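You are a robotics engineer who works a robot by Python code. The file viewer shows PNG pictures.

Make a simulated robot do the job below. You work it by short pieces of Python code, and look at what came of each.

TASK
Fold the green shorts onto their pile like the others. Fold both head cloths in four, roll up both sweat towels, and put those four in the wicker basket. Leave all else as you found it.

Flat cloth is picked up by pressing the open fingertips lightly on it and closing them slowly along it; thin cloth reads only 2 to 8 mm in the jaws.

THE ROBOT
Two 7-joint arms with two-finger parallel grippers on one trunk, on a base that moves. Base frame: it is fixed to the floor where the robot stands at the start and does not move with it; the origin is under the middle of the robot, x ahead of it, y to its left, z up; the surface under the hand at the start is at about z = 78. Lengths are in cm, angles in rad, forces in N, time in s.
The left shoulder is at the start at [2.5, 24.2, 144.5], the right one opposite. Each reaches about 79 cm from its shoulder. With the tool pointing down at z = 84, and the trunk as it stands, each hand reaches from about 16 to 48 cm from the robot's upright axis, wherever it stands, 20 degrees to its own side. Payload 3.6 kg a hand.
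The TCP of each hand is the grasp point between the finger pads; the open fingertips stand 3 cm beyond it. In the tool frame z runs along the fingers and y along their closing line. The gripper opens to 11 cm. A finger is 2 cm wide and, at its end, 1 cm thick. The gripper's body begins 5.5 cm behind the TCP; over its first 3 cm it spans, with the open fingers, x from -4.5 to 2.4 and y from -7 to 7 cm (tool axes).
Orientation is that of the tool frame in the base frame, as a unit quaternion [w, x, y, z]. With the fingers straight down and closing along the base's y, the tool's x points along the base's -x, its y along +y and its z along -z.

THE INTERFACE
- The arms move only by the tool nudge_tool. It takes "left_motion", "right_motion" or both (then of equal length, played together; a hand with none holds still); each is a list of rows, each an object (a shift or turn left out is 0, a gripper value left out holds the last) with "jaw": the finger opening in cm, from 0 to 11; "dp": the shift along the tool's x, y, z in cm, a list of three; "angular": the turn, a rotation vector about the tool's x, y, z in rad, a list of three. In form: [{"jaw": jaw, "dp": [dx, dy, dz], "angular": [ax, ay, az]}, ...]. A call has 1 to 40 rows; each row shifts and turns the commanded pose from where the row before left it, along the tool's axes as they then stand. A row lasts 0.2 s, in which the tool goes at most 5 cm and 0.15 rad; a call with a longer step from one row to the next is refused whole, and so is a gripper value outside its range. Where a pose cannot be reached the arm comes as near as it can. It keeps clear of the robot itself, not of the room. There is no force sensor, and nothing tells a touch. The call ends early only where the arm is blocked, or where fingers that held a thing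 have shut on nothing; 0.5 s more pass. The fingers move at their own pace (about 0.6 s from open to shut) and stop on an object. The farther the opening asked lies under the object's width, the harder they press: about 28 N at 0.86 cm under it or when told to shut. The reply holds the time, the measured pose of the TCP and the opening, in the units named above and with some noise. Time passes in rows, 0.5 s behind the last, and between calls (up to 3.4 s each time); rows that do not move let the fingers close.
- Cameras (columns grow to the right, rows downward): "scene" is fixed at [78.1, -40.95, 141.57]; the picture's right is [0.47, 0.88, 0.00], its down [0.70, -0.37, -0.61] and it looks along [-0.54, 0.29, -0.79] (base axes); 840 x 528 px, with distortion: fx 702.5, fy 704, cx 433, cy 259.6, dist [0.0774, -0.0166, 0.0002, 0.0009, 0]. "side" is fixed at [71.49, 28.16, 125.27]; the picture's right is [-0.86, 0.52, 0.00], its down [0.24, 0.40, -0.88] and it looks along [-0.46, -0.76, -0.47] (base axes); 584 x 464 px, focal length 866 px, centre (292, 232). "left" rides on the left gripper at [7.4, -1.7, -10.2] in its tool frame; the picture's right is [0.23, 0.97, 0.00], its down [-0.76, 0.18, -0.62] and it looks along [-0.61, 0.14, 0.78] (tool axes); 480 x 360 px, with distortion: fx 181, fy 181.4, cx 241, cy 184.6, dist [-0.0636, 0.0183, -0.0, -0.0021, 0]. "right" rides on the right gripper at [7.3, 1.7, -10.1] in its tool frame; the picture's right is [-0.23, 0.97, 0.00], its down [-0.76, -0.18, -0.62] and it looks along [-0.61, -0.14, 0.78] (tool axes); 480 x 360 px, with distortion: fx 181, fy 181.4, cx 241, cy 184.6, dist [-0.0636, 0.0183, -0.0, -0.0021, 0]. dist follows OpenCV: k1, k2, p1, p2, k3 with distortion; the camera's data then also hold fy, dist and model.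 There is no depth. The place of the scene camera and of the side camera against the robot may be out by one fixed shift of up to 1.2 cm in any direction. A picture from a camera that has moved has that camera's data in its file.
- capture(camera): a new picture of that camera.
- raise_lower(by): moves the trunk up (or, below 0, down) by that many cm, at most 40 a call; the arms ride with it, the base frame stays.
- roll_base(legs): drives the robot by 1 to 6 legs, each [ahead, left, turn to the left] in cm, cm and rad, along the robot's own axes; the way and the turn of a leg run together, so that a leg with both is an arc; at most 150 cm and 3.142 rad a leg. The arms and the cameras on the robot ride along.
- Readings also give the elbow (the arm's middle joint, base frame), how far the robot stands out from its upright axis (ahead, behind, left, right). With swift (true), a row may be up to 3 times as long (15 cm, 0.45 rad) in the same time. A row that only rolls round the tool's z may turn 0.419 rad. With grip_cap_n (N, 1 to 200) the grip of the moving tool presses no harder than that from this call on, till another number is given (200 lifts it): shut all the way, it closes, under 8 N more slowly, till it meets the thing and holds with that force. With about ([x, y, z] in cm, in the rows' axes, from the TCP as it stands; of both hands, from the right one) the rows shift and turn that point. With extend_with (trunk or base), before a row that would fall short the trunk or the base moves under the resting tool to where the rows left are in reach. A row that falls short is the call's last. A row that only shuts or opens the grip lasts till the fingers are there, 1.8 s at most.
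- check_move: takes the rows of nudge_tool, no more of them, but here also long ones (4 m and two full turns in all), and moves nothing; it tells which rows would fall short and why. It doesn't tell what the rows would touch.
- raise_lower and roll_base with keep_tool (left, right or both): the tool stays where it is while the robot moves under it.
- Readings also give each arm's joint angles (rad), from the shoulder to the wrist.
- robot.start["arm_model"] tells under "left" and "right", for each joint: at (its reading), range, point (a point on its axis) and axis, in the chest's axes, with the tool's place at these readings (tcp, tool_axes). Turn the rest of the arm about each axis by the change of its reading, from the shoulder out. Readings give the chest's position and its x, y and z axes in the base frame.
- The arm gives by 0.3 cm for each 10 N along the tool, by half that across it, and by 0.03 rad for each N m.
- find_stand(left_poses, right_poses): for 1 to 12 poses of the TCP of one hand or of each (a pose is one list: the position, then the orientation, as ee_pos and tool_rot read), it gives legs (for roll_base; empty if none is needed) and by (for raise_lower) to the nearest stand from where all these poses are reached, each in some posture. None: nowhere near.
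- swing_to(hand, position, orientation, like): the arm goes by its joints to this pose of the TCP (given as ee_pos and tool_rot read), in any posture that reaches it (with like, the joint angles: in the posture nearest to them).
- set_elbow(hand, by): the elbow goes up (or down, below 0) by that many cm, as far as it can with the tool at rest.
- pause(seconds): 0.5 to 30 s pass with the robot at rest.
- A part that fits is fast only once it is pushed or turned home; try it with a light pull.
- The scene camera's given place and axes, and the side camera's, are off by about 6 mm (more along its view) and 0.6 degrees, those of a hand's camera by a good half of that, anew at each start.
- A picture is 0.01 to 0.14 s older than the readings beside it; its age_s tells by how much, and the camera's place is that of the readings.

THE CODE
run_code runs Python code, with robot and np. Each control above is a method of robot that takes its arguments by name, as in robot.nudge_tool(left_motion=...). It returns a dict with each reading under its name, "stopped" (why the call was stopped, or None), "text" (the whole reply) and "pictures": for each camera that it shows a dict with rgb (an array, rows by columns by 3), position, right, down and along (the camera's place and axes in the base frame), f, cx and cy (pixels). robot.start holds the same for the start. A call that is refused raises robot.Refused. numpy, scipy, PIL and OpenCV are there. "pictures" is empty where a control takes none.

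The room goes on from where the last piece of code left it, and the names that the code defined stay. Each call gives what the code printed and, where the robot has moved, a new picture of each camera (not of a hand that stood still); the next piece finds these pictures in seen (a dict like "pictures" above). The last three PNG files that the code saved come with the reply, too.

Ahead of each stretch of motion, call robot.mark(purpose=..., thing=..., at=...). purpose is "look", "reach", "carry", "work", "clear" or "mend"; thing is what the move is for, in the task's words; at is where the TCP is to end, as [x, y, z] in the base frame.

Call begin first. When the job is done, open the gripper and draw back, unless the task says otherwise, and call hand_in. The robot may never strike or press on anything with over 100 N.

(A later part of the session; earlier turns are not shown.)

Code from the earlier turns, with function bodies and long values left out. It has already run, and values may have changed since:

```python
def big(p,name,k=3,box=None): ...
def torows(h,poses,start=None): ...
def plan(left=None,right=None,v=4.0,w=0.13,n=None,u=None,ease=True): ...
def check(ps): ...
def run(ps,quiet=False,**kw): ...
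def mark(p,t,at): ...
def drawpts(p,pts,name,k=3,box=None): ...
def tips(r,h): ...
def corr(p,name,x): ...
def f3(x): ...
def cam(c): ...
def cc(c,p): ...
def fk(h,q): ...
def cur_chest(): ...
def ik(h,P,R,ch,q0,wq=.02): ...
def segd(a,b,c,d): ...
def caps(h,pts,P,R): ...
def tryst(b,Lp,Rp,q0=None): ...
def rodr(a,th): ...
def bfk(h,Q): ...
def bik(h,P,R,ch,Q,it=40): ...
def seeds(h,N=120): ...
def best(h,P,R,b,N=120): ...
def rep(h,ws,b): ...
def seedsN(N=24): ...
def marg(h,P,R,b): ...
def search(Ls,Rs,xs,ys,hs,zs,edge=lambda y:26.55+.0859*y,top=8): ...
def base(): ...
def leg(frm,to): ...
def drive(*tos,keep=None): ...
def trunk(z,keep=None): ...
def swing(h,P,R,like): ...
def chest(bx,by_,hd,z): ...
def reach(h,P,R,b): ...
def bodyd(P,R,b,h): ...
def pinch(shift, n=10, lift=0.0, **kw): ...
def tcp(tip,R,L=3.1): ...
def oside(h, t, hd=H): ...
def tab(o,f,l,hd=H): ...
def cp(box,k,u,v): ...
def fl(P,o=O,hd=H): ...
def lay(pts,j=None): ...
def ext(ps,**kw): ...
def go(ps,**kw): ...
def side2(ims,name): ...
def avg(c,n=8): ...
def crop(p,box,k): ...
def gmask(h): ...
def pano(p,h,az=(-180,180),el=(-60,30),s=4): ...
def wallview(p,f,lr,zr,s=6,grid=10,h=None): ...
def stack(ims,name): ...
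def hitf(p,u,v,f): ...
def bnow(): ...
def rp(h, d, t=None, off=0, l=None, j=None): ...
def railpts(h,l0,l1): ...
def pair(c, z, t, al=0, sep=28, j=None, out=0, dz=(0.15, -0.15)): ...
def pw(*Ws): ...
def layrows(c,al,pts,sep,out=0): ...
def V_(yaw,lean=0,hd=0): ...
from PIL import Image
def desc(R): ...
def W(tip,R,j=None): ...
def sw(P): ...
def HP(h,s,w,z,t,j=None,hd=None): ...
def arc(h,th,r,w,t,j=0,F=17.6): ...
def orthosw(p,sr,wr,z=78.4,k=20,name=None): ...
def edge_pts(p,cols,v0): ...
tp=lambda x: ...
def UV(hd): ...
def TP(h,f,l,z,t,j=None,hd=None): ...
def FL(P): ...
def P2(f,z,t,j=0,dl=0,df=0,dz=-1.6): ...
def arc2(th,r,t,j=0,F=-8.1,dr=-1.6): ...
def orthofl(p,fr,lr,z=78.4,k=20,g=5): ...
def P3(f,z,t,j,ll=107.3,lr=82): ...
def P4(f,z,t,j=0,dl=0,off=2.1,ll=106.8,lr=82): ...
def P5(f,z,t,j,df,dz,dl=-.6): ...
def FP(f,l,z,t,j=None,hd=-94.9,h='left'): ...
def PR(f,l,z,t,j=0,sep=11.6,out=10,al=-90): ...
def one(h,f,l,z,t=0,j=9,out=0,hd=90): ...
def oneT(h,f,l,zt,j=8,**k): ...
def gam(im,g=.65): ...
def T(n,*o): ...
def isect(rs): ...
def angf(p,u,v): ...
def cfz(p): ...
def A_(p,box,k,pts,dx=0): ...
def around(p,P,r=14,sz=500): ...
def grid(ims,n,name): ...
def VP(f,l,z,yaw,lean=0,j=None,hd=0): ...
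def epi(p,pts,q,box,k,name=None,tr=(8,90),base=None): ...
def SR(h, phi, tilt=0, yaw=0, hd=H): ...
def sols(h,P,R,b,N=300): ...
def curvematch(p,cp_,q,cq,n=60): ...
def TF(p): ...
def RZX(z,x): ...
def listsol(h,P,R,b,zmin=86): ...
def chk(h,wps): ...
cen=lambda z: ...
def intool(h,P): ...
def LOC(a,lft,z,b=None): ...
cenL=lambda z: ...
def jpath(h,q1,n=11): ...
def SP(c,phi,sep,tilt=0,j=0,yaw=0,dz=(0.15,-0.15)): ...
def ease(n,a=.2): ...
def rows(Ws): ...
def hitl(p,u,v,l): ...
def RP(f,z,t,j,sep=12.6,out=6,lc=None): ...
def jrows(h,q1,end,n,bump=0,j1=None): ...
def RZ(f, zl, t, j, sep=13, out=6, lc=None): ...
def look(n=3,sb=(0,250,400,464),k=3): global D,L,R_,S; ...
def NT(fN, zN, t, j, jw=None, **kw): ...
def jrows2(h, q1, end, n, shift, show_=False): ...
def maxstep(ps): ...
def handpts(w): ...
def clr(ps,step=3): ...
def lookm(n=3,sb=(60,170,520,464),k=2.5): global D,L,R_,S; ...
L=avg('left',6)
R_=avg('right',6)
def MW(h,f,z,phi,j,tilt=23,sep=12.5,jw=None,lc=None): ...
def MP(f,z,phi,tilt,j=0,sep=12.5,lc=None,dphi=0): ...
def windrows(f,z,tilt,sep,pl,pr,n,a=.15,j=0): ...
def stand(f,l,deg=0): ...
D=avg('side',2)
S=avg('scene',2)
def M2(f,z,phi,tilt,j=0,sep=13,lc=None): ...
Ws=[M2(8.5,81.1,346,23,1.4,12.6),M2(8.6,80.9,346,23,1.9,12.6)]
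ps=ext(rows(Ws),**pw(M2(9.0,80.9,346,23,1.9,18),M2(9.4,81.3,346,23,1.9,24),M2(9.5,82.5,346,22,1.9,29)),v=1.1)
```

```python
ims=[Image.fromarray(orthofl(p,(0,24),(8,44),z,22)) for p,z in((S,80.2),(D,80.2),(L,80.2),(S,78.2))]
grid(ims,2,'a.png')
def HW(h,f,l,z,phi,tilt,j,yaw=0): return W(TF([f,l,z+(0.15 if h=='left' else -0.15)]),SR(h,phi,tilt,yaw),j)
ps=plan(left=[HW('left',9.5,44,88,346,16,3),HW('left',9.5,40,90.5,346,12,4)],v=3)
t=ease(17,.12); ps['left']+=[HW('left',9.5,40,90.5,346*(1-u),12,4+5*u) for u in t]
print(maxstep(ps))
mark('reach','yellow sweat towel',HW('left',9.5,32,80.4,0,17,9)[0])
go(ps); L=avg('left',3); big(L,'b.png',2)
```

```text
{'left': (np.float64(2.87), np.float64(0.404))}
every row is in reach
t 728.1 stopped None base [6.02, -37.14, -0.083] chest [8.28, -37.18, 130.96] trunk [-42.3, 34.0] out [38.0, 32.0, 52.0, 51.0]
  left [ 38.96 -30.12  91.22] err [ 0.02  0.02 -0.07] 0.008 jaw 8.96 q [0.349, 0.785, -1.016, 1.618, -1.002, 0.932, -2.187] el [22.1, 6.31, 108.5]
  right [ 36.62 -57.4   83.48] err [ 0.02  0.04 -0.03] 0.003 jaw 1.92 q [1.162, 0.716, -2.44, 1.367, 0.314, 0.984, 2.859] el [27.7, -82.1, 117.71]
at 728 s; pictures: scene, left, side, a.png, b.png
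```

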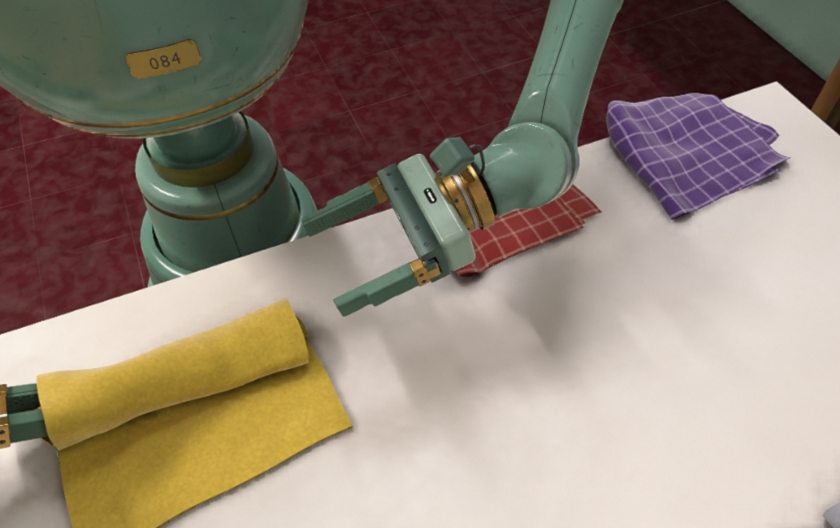

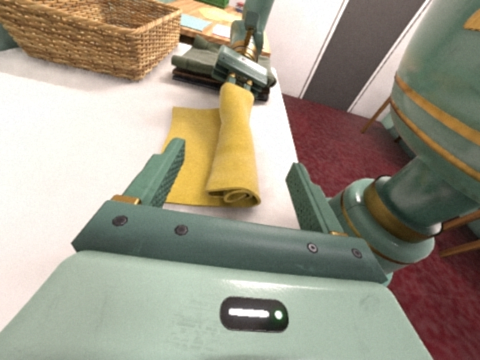

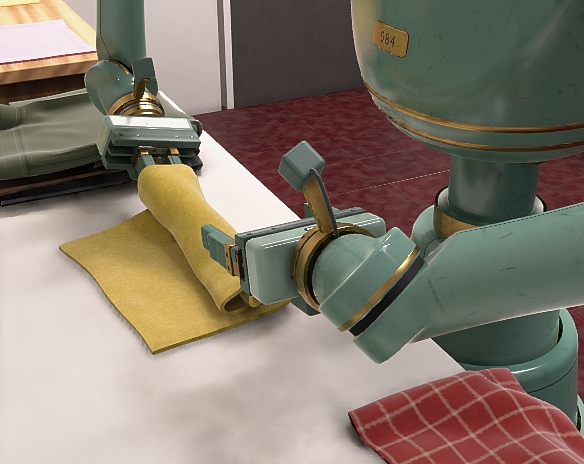

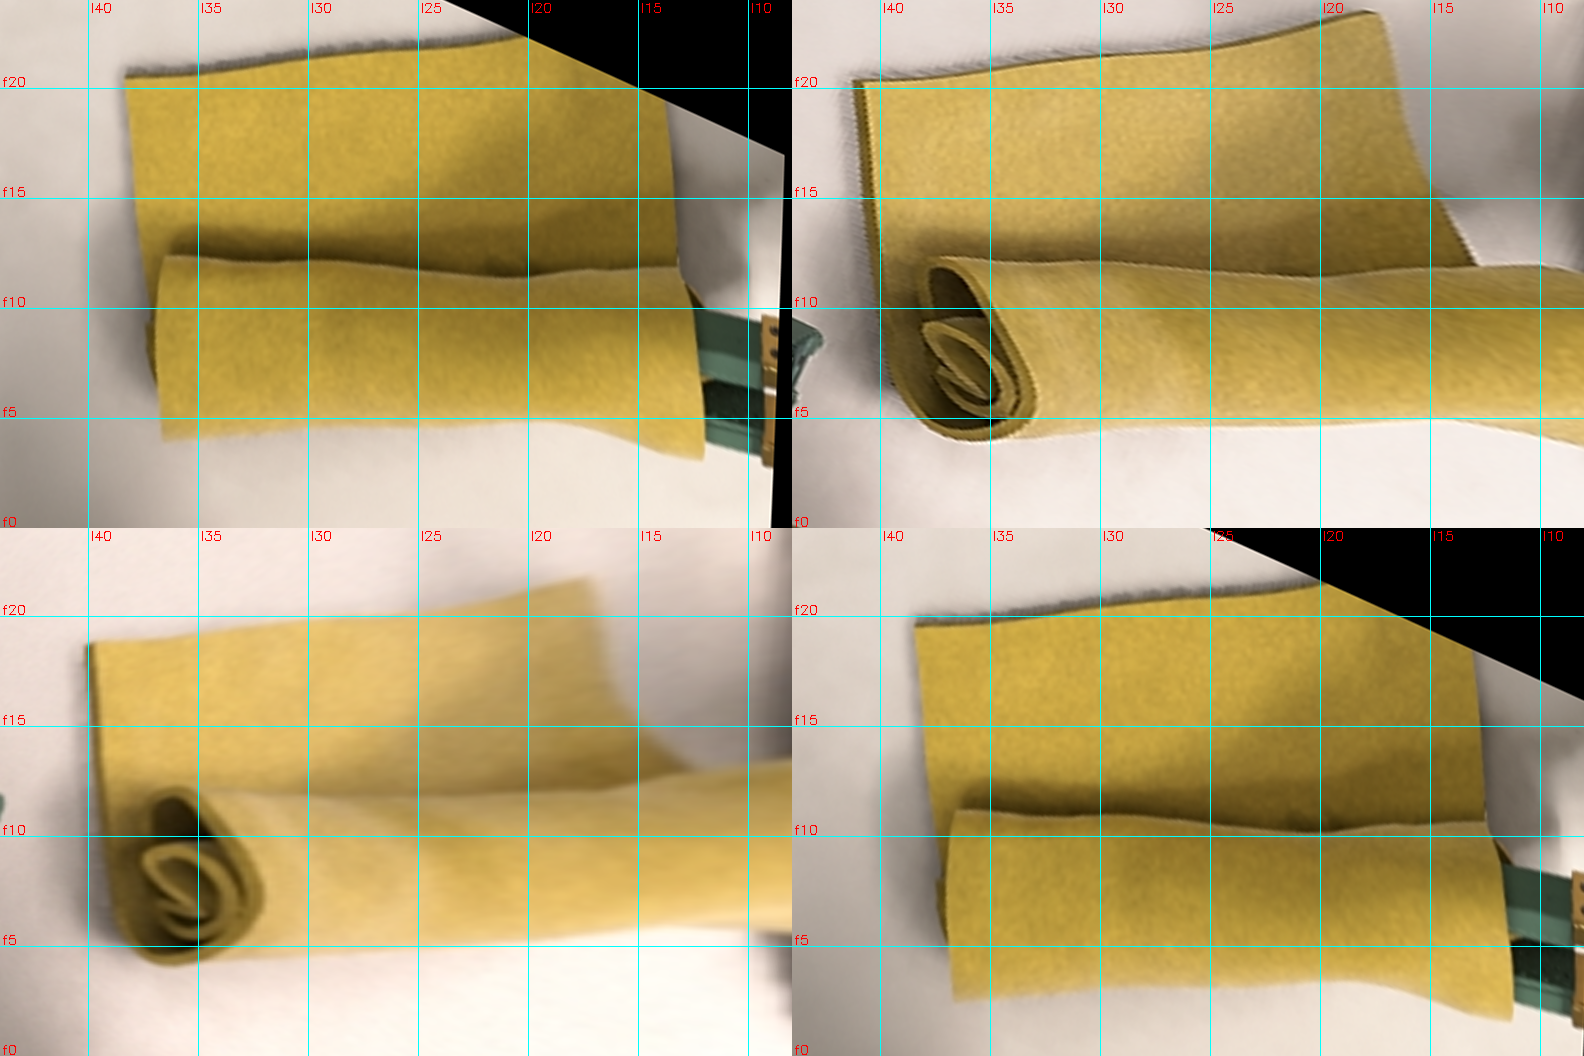

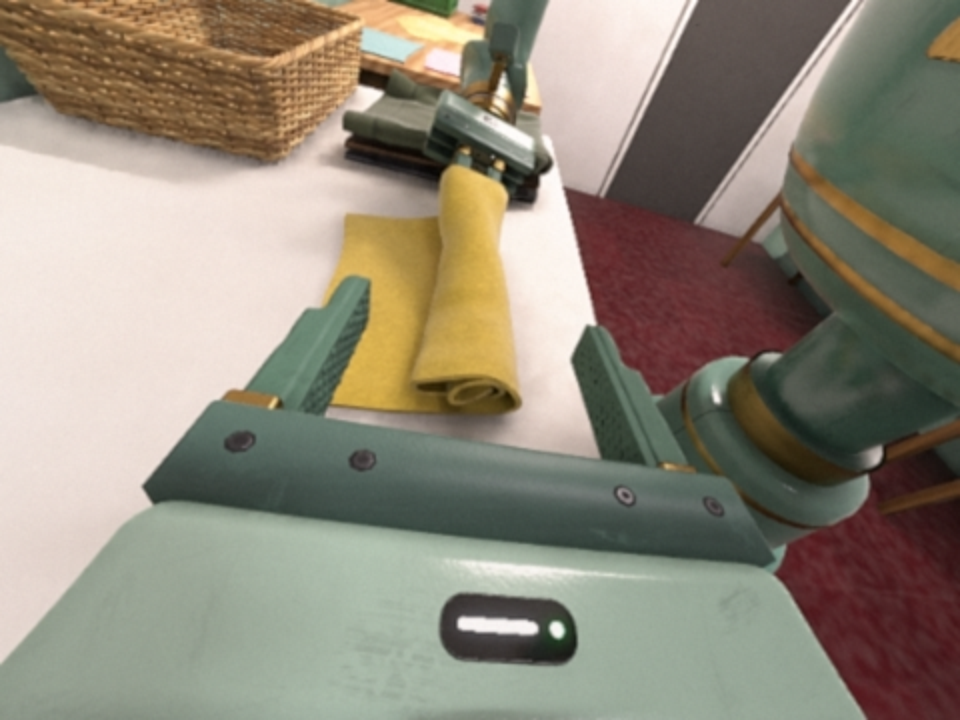

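```python
ps=plan(left=[HW('left',8.5,34,85.5,0,17,9.4),HW('left',8.2,31.6,81.5,0,19,9.4),HW('left',8.2,31.3,79.9,0,20,9.2)],v=2.4)
js=[8.2,7.0,5.8,4.7,3.7,2.8,2.0,2.0]
ps['left']+=[HW('left',np.interp(j,[2,9.2],[7.7,8.2]),31.3,np.interp(j,[2,9.2],[80.2,79.9]),0,20,j) for j in js]
clr(ps,5)
go(ps); lookm(sb=(0,60,460,464),k=2.2); big(S,'a.png',2,(0,130,560,528))
```

```text
0 left tine 89.4 body 87.8 cam 102.0 l 39.2..57.2
5 left tine 81.4 body 80.8 cam 95.1 l 31.5..49.6
10 left tine 79.3 body 78.9 cam 93.2 l 31.0..49.1
15 left tine 79.4 body 79.1 cam 93.4 l 31.0..49.1
15 left tine 79.4 body 79.1 cam 93.4 l 31.0..49.1
every row is in reach
STOPPED time: 733.4
left_ee_pos: [36.42, -38.75, 81.41]
left_tool_rot: [-0.421, -0.554, 0.605, -0.387]
left_gripper_width: 2.15
left_joint angles: [0.367, 0.489, -1.162, 1.344, -1.155, 0.742, -2.121]
left_elbow: [23.01, -1.81, 103.8]
right_ee_pos: [36.62, -57.39, 83.48]
right_tool_rot: [-0.325, 0.537, 0.631, 0.456]
right_gripper_width: 1.92
right_joint angles: [1.161, 0.714, -2.44, 1.367, 0.314, 0.984, 2.859]
right_elbow: [27.7, -82.1, 117.71]
left joints allow a turn about the tool's z of: [0.873, -6.283]
trunk travel left (down, up): [-42.3, 34.0]
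robot x, y, heading: [6.02, -37.14, -0.083]
stands out: [38.0, 32.0, 44.0, 51.0]
chest position: [8.28, -37.19, 130.96]
chest axes: [[0.9948, -0.0822, -0.0602], [0.0824, 0.9966, 0.0001], [0.06, -0.005, 0.9982]]
stopped in row 16 (left hand): the held thing left the tool; the commanded pose is now the measured one
t 733.4 stopped stopped in row 16 (left hand): the held thing left the tool; the commanded pose is now the measured one base [6.02, -37.14, -0.083] chest [8.28, -37.19, 130.96] trunk [-42.3, 34.0] out [38.0, 32.0, 44.0, 51.0]
  left [ 36.42 -38.75  81.41] err [ 0.03  0.02 -0.  ] 0.005 jaw 2.15 q [0.367, 0.489, -1.162, 1.344, -1.155, 0.742, -2.121] el [23.01, -1.81, 103.8]
  right [ 36.62 -57.39  83.48] err [ 0.02  0.05 -0.03] 0.003 jaw 1.92 q [1.161, 0.714, -2.44, 1.367, 0.314, 0.984, 2.859] el [27.7, -82.1, 117.71]
at 733 s; pictures: scene, left, side, b.png, c.png, a.png
```

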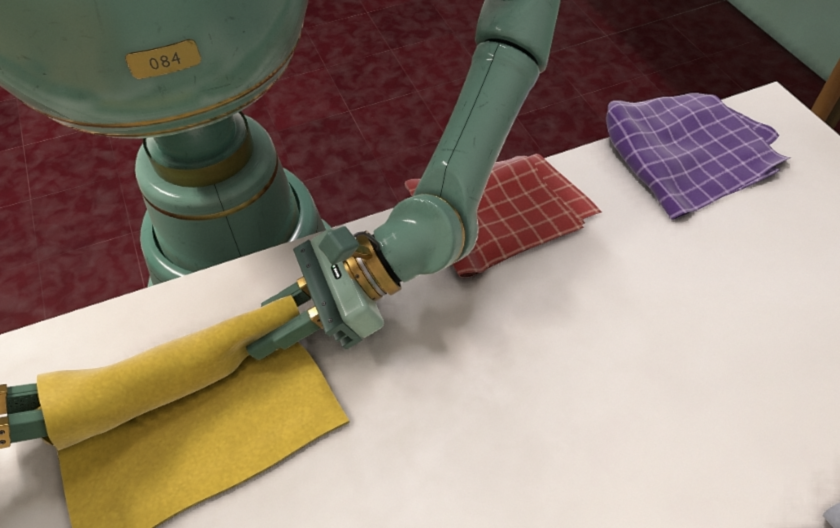

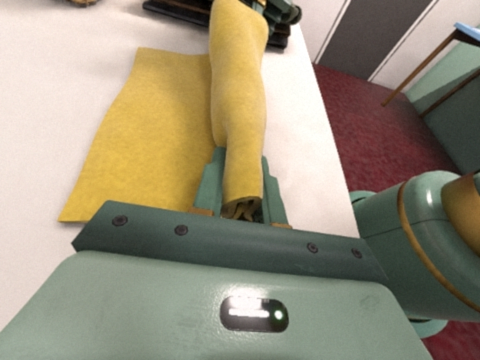

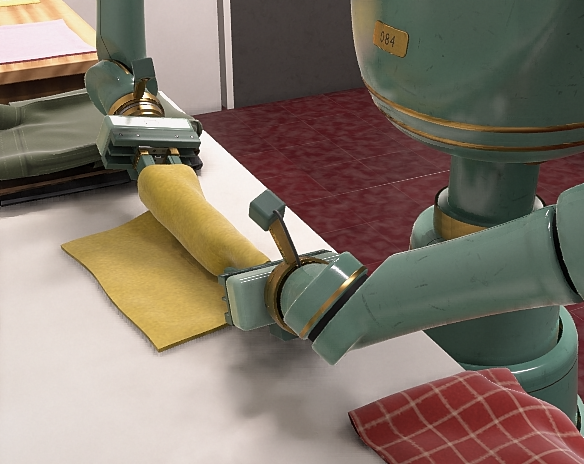

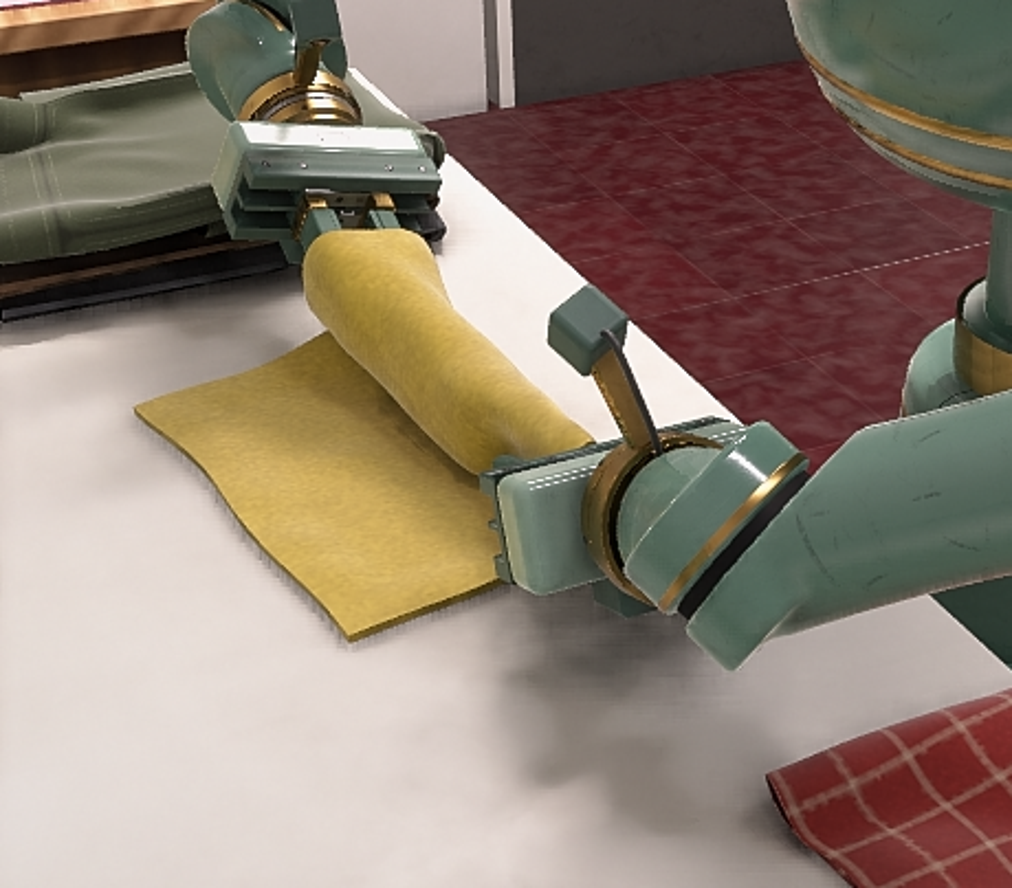

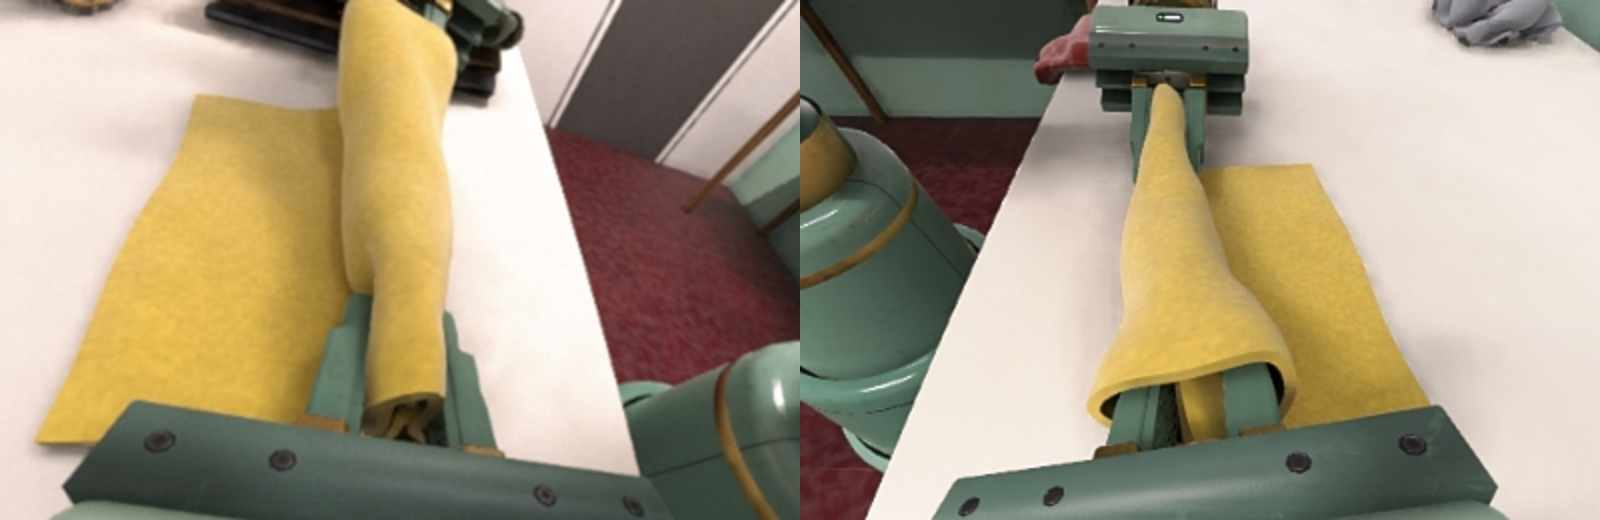

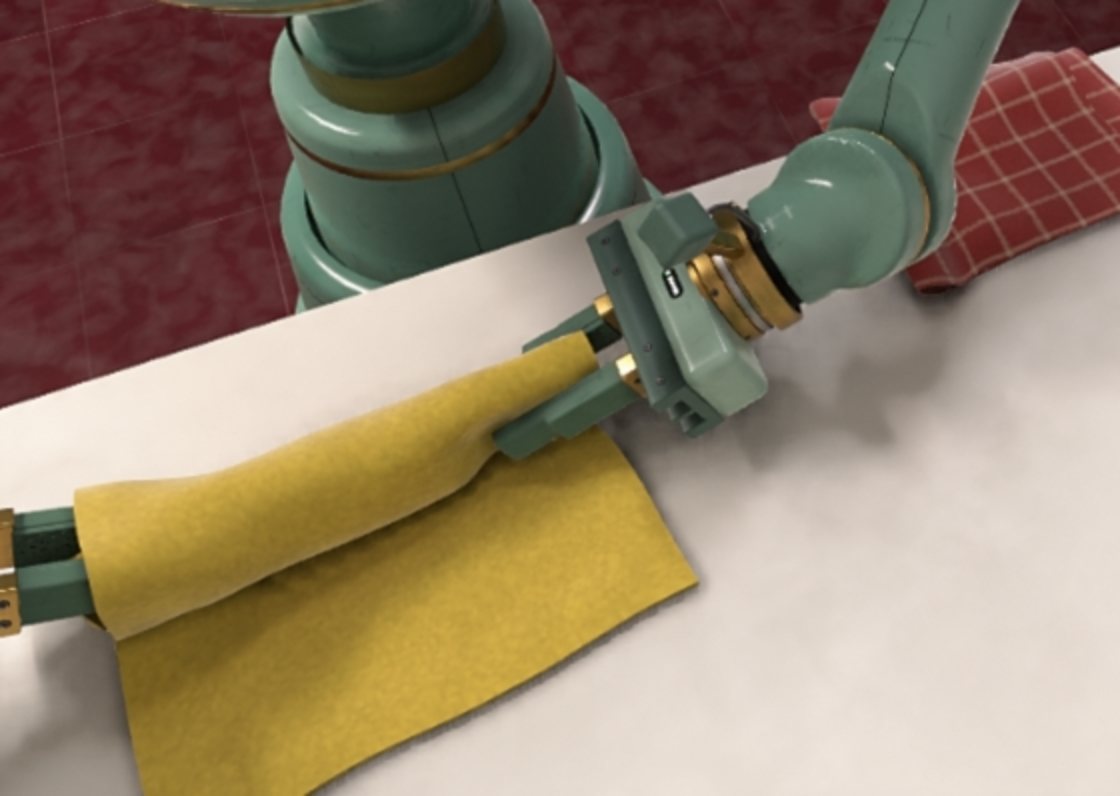

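```python
ps=plan(left=[HW('left',7.8,32,80.2,0,20,1.5),HW('left',8.2,36,80.25,0,20,1.5),HW('left',8.4,39.3,80.25,0,20,1.5)],
        right=[HW('right',9.4,18.5,81.7,346,22,1.8),HW('right',9.2,18.5,81.0,346,22,1.8),HW('right',9.2,18.5,81.0,346,22,1.8)],u=[0,.2,.65,1],n=9)
mark('work','yellow sweat towel',ps['left'][-1][0])
clr(ps,4)
go(ps); lookm(sb=(0,60,460,464),k=2.2); big(S,'a.png',2,(0,130,560,528))
```

```text
0 left tine 79.4 body 79.1 cam 93.4 l 31.0..49.2 | right tine 80.9 body 79.8 cam 94.6 l 0.8..19.0
4 left tine 79.5 body 79.1 cam 93.4 l 34.9..53.0 | right tine 79.6 body 78.5 cam 93.3 l 0.8..19.0
8 left tine 79.5 body 79.1 cam 93.4 l 39.0..57.1 | right tine 79.5 body 78.5 cam 93.3 l 0.8..19.0
8 left tine 79.5 body 79.1 cam 93.4 l 39.0..57.1 | right tine 79.5 body 78.5 cam 93.3 l 0.8..19.0
every row is in reach
t 735.5 stopped None base [6.02, -37.14, -0.083] chest [8.28, -37.19, 130.96] trunk [-42.3, 34.0] out [38.0, 32.0, 48.0, 50.0]
  left [ 37.8  -30.83  81.42] err [ 0.02  0.03 -0.04] 0.004 jaw 1.87 q [0.339, 0.63, -1.084, 1.335, -1.094, 0.915, -2.283] el [22.19, 2.3, 105.62]
  right [ 36.31 -57.4   81.96] err [ 0.01  0.02 -0.05] 0.007 jaw 1.66 q [1.108, 0.684, -2.426, 1.295, 0.307, 1.025, 2.841] el [27.6, -81.41, 116.29]
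at 736 s; pictures: scene, right, left, side, b.png, c.png, a.png
```

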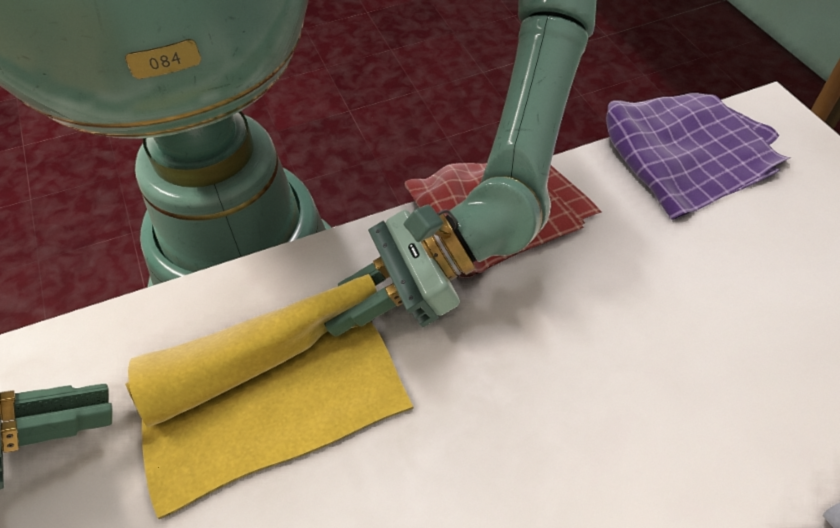

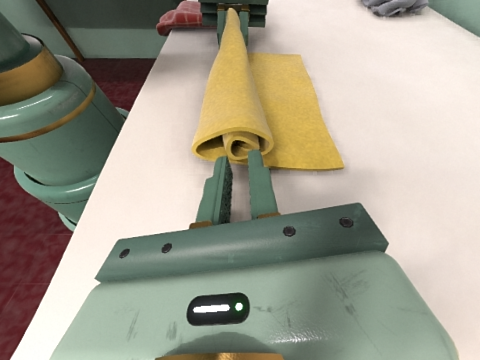

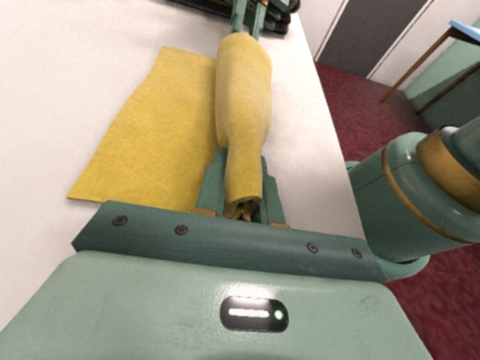

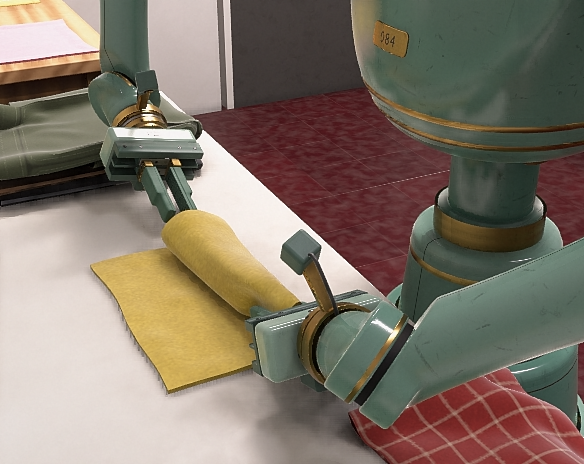

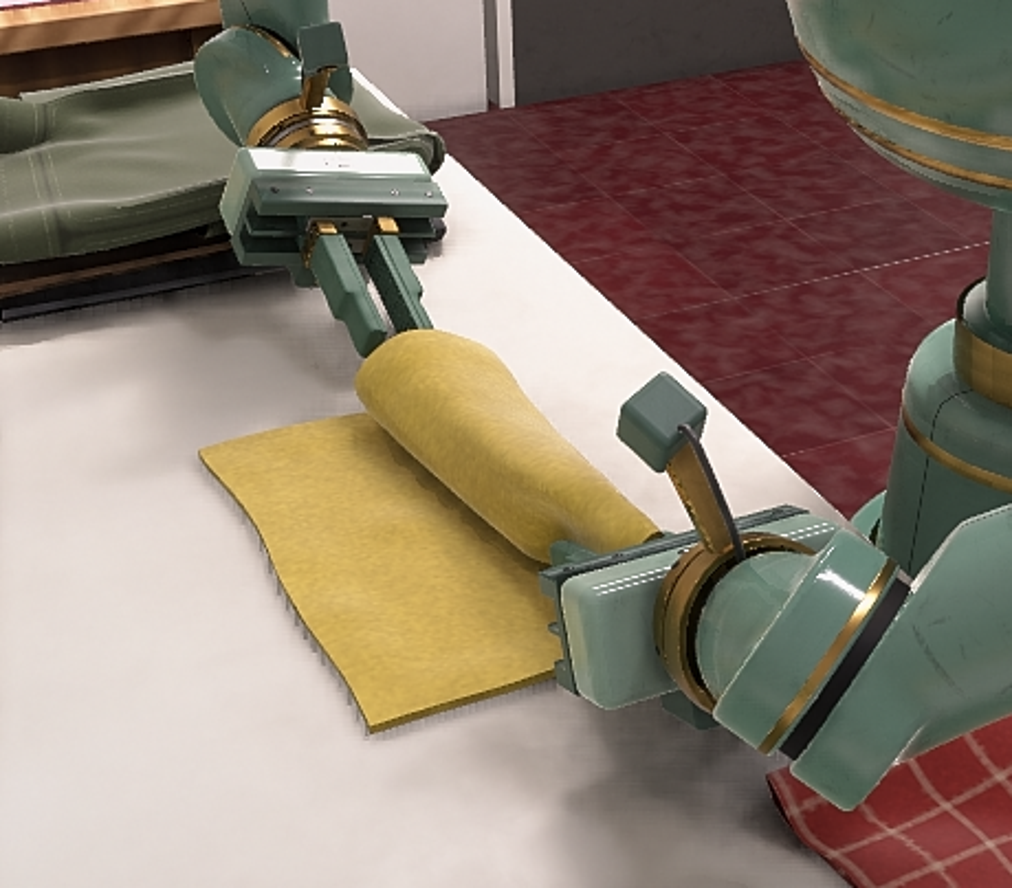

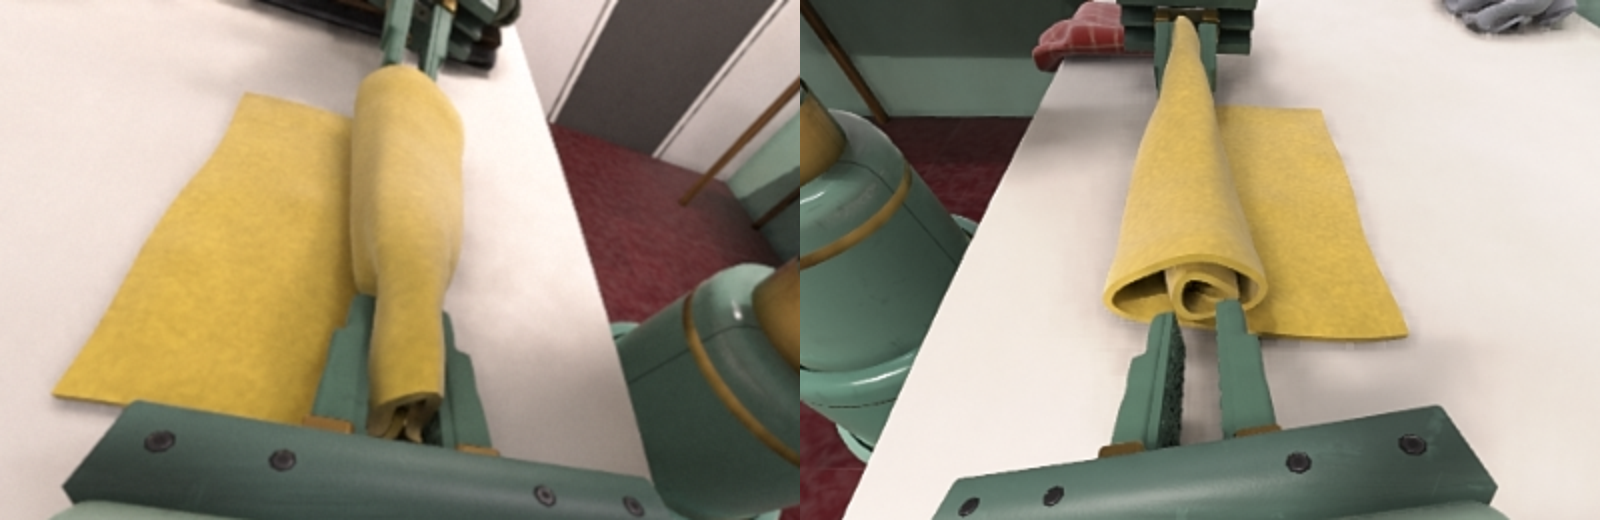

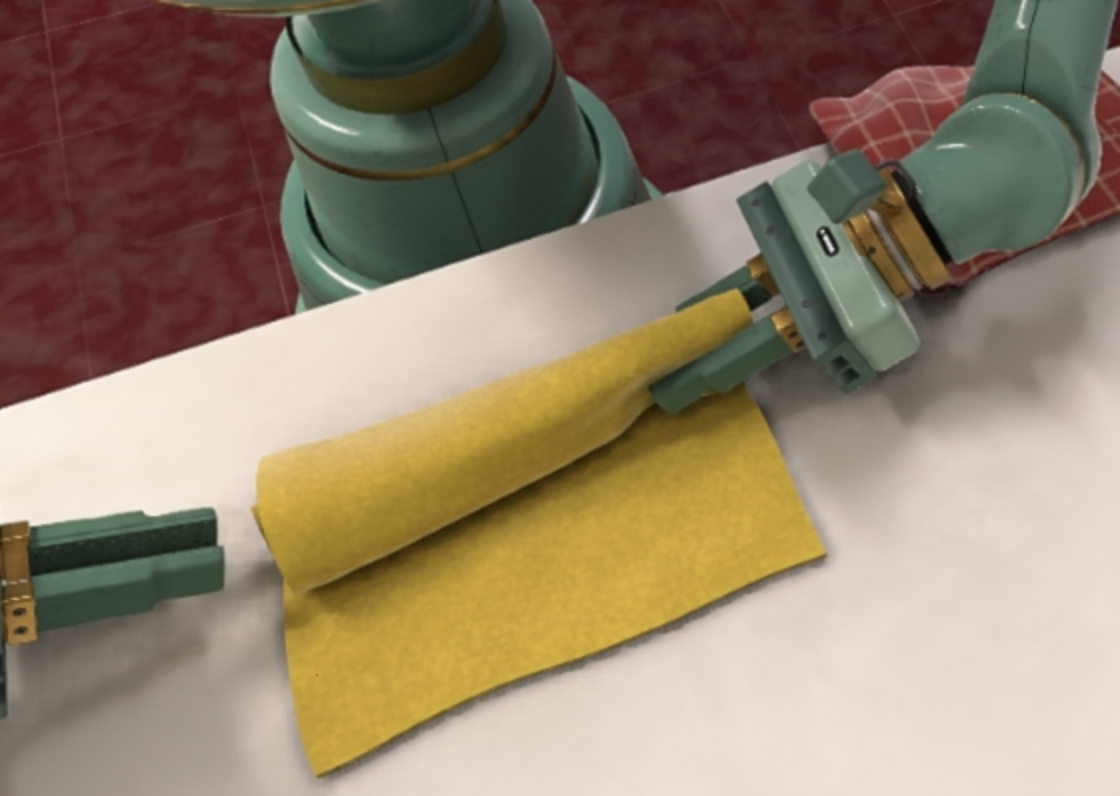

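```python
print([hitl(R_,40+u/2,v/2,20.6) for u,v in((305,295),(467,288),(400,300),(400,250))])
ps=plan(right=[HW('right',9.2,18.7,85,346,20,2.5),HW('right',9.0,24,90.5,346,12,4)],v=3)
t=ease(17,.12); ps['right']+=[HW('right',9.0,24,90.5,346*(1-u),12,4+5*u) for u in t]
ps=ext(ps,right=[HW('right',8.6,25.6,85.5,0,17,9.4),HW('right',8.5,26.3,81.5,0,19,9.4),HW('right',8.5,26.3,79.9,0,20,9.2)],v=2.4)
print(maxstep(ps),len(ps['right']))
mark('reach','yellow sweat towel',ps['right'][-1][0])
go(ps); lookm(sb=(0,60,460,464),k=2.2)
```

```text
[array([ 4.7, 20.6, 80.4]), array([12.3, 20.6, 81. ]), array([ 9.2, 20.6, 80.1]), array([ 9.2, 20.6, 83.2])]
{'right': (np.float64(2.64), np.float64(0.404))} 29
every row is in reach
t 741.8 stopped None base [6.02, -37.14, -0.083] chest [8.25, -37.19, 131.0] trunk [-42.3, 34.0] out [38.0, 32.0, 48.0, 48.0]
  left [ 37.78 -30.84  81.43] err [ 0.    0.02 -0.03] 0.003 jaw 1.87 q [0.339, 0.63, -1.084, 1.333, -1.094, 0.915, -2.285] el [22.19, 2.3, 105.62]
  right [ 36.23 -49.57  80.76] err [-0.04  0.05 -0.05] 0.004 jaw 9.26 q [0.332, 0.639, -1.079, 1.3, -1.065, 0.942, -2.34] el [15.29, -78.58, 105.69]
at 742 s; pictures: scene, right, side, b.png, c.png
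```

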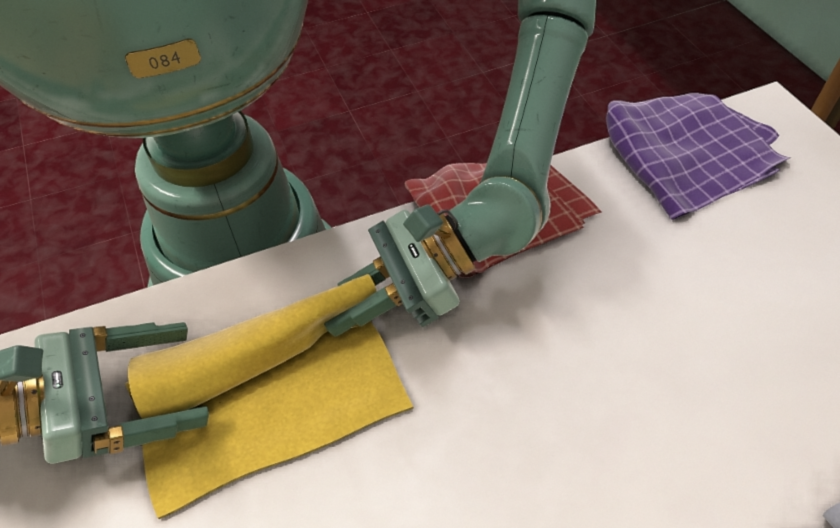

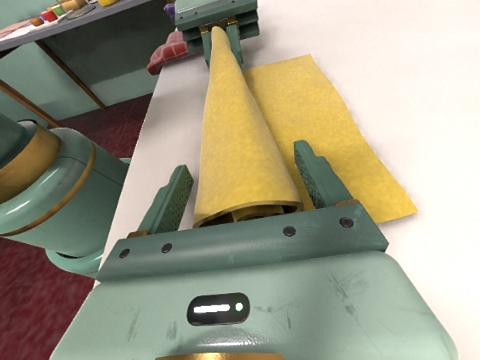

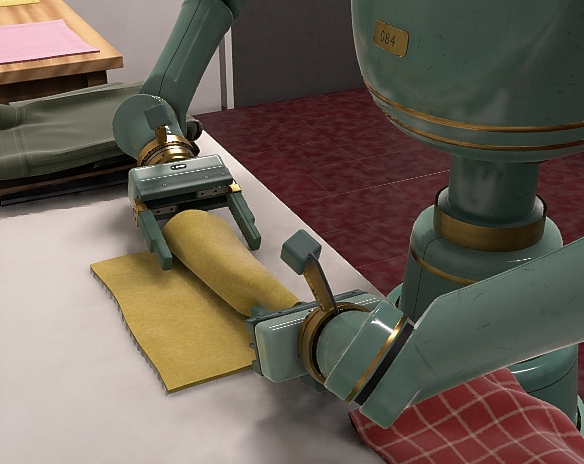

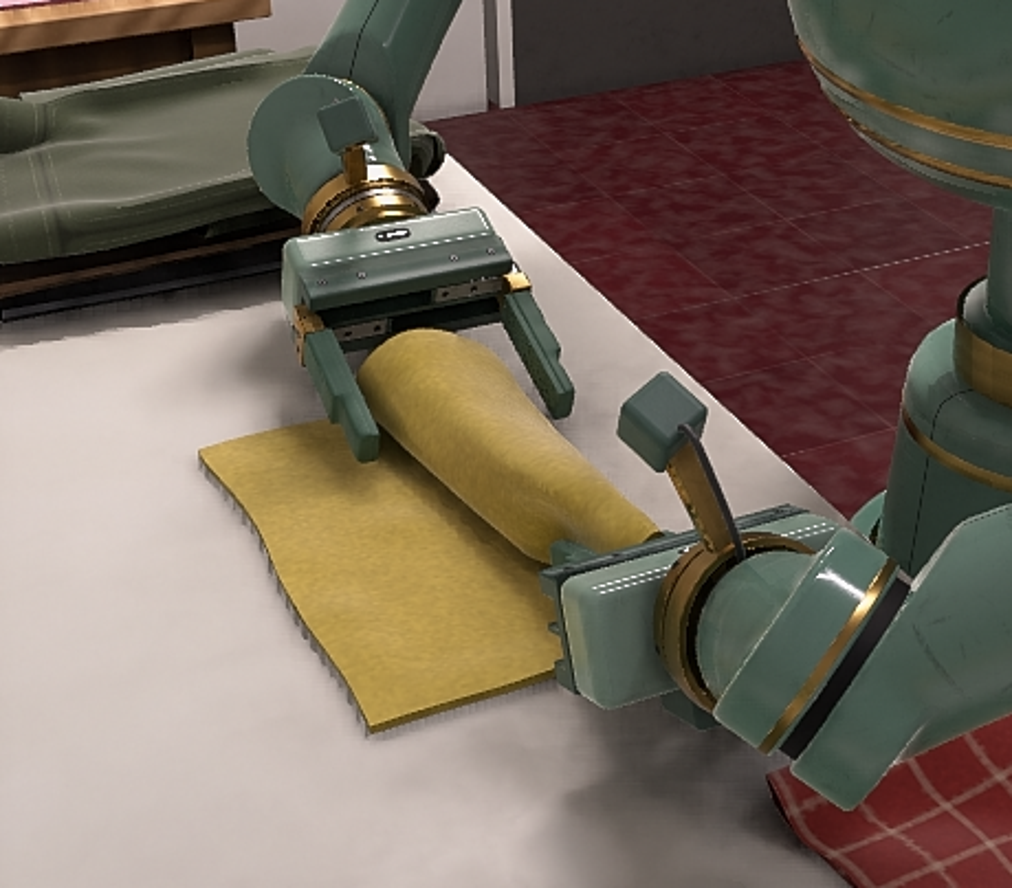

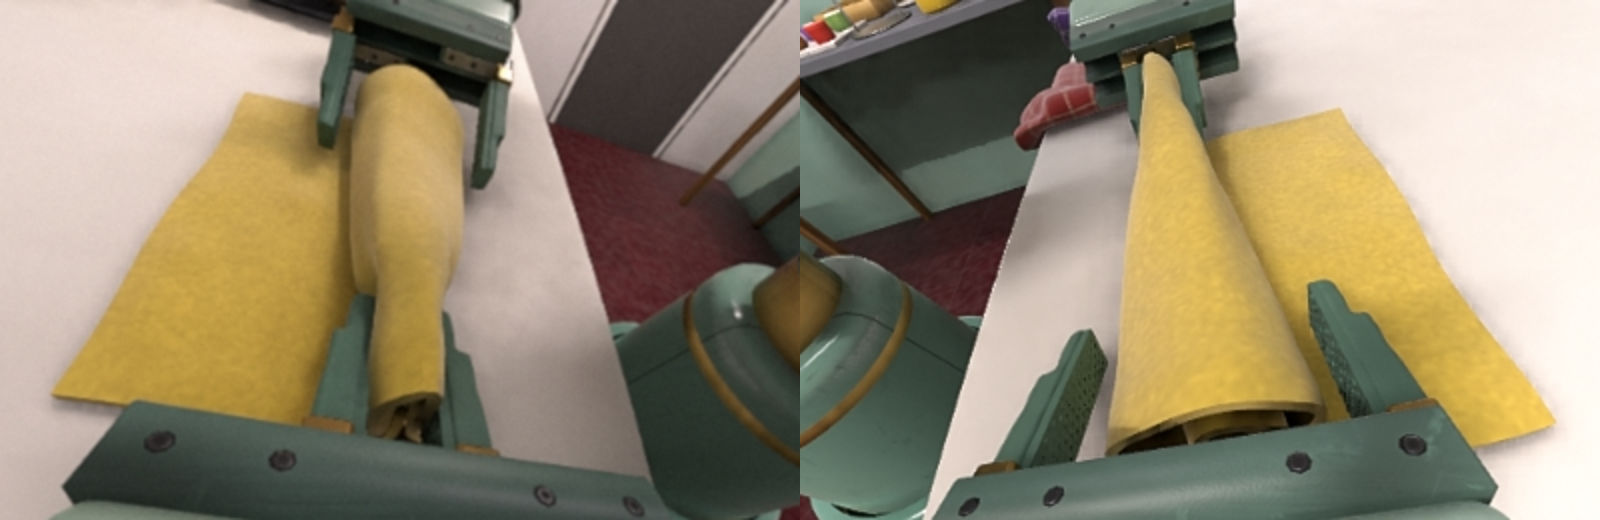

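```python
js=[8.2,7.0,5.8,4.7,3.7,2.8,2.1,1.5]
r=run({'right':[HW('right',np.interp(j,[2,9.2],[8.6,8.5]),26.3,np.interp(j,[2,9.2],[80.2,79.9]),0,20,j) for j in js]})
def H2(f,lc,z,phi,tilt,j,sep=13): return {'left':HW('left',f,lc+sep/2,z,phi,tilt,j),'right':HW('right',f,lc-sep/2,z,phi,tilt,j)}
ps=plan(**pw(H2(10,32.8,83.5,0,18,1.3),H2(14,32.8,88,0,12,1.3),H2(18,32.8,92,0,6,1.3)),v=2.4)
mark('work','yellow sweat towel',ps['right'][-1][0])
go(ps); lookm(sb=(0,60,460,464),k=2.2); big(S,'a.png',2,(0,130,560,528))
```

```text
t 745.4 stopped None base [6.02, -37.14, -0.083] chest [8.25, -37.17, 131.0] trunk [-42.3, 34.0] out [37.0, 32.0, 48.0, 48.0]
  left [ 37.77 -30.85  81.42] err [-0.01  0.01 -0.04] 0.003 jaw 1.87 q [0.339, 0.628, -1.086, 1.333, -1.094, 0.915, -2.285] el [22.18, 2.2, 105.59]
  right [ 36.42 -49.53  81.18] err [0.05 0.1  0.07] 0.004 jaw 1.95 q [0.337, 0.642, -1.08, 1.309, -1.066, 0.946, -2.328] el [15.38, -78.7, 105.81]
every row is in reach
t 747.6 stopped None base [6.02, -37.14, -0.083] chest [8.29, -37.18, 131.0] trunk [-42.3, 34.0] out [47.0, 32.0, 48.0, 48.0]
  left [ 47.39 -31.61  92.48] err [ 0.04 -0.1   0.01] 0.003 jaw 1.79 q [0.527, 0.597, -0.986, 1.271, -0.997, 1.196, -2.295] el [27.11, 1.09, 107.41]
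  right [ 45.77 -50.49  92.21] err [0.05 0.12 0.04] 0.008 jaw 1.83 q [0.52, 0.62, -0.984, 1.262, -0.977, 1.216, -2.33] el [20.2, -78.62, 107.6]
at 748 s; pictures: scene, right, left, side, b.png, c.png, a.png
```

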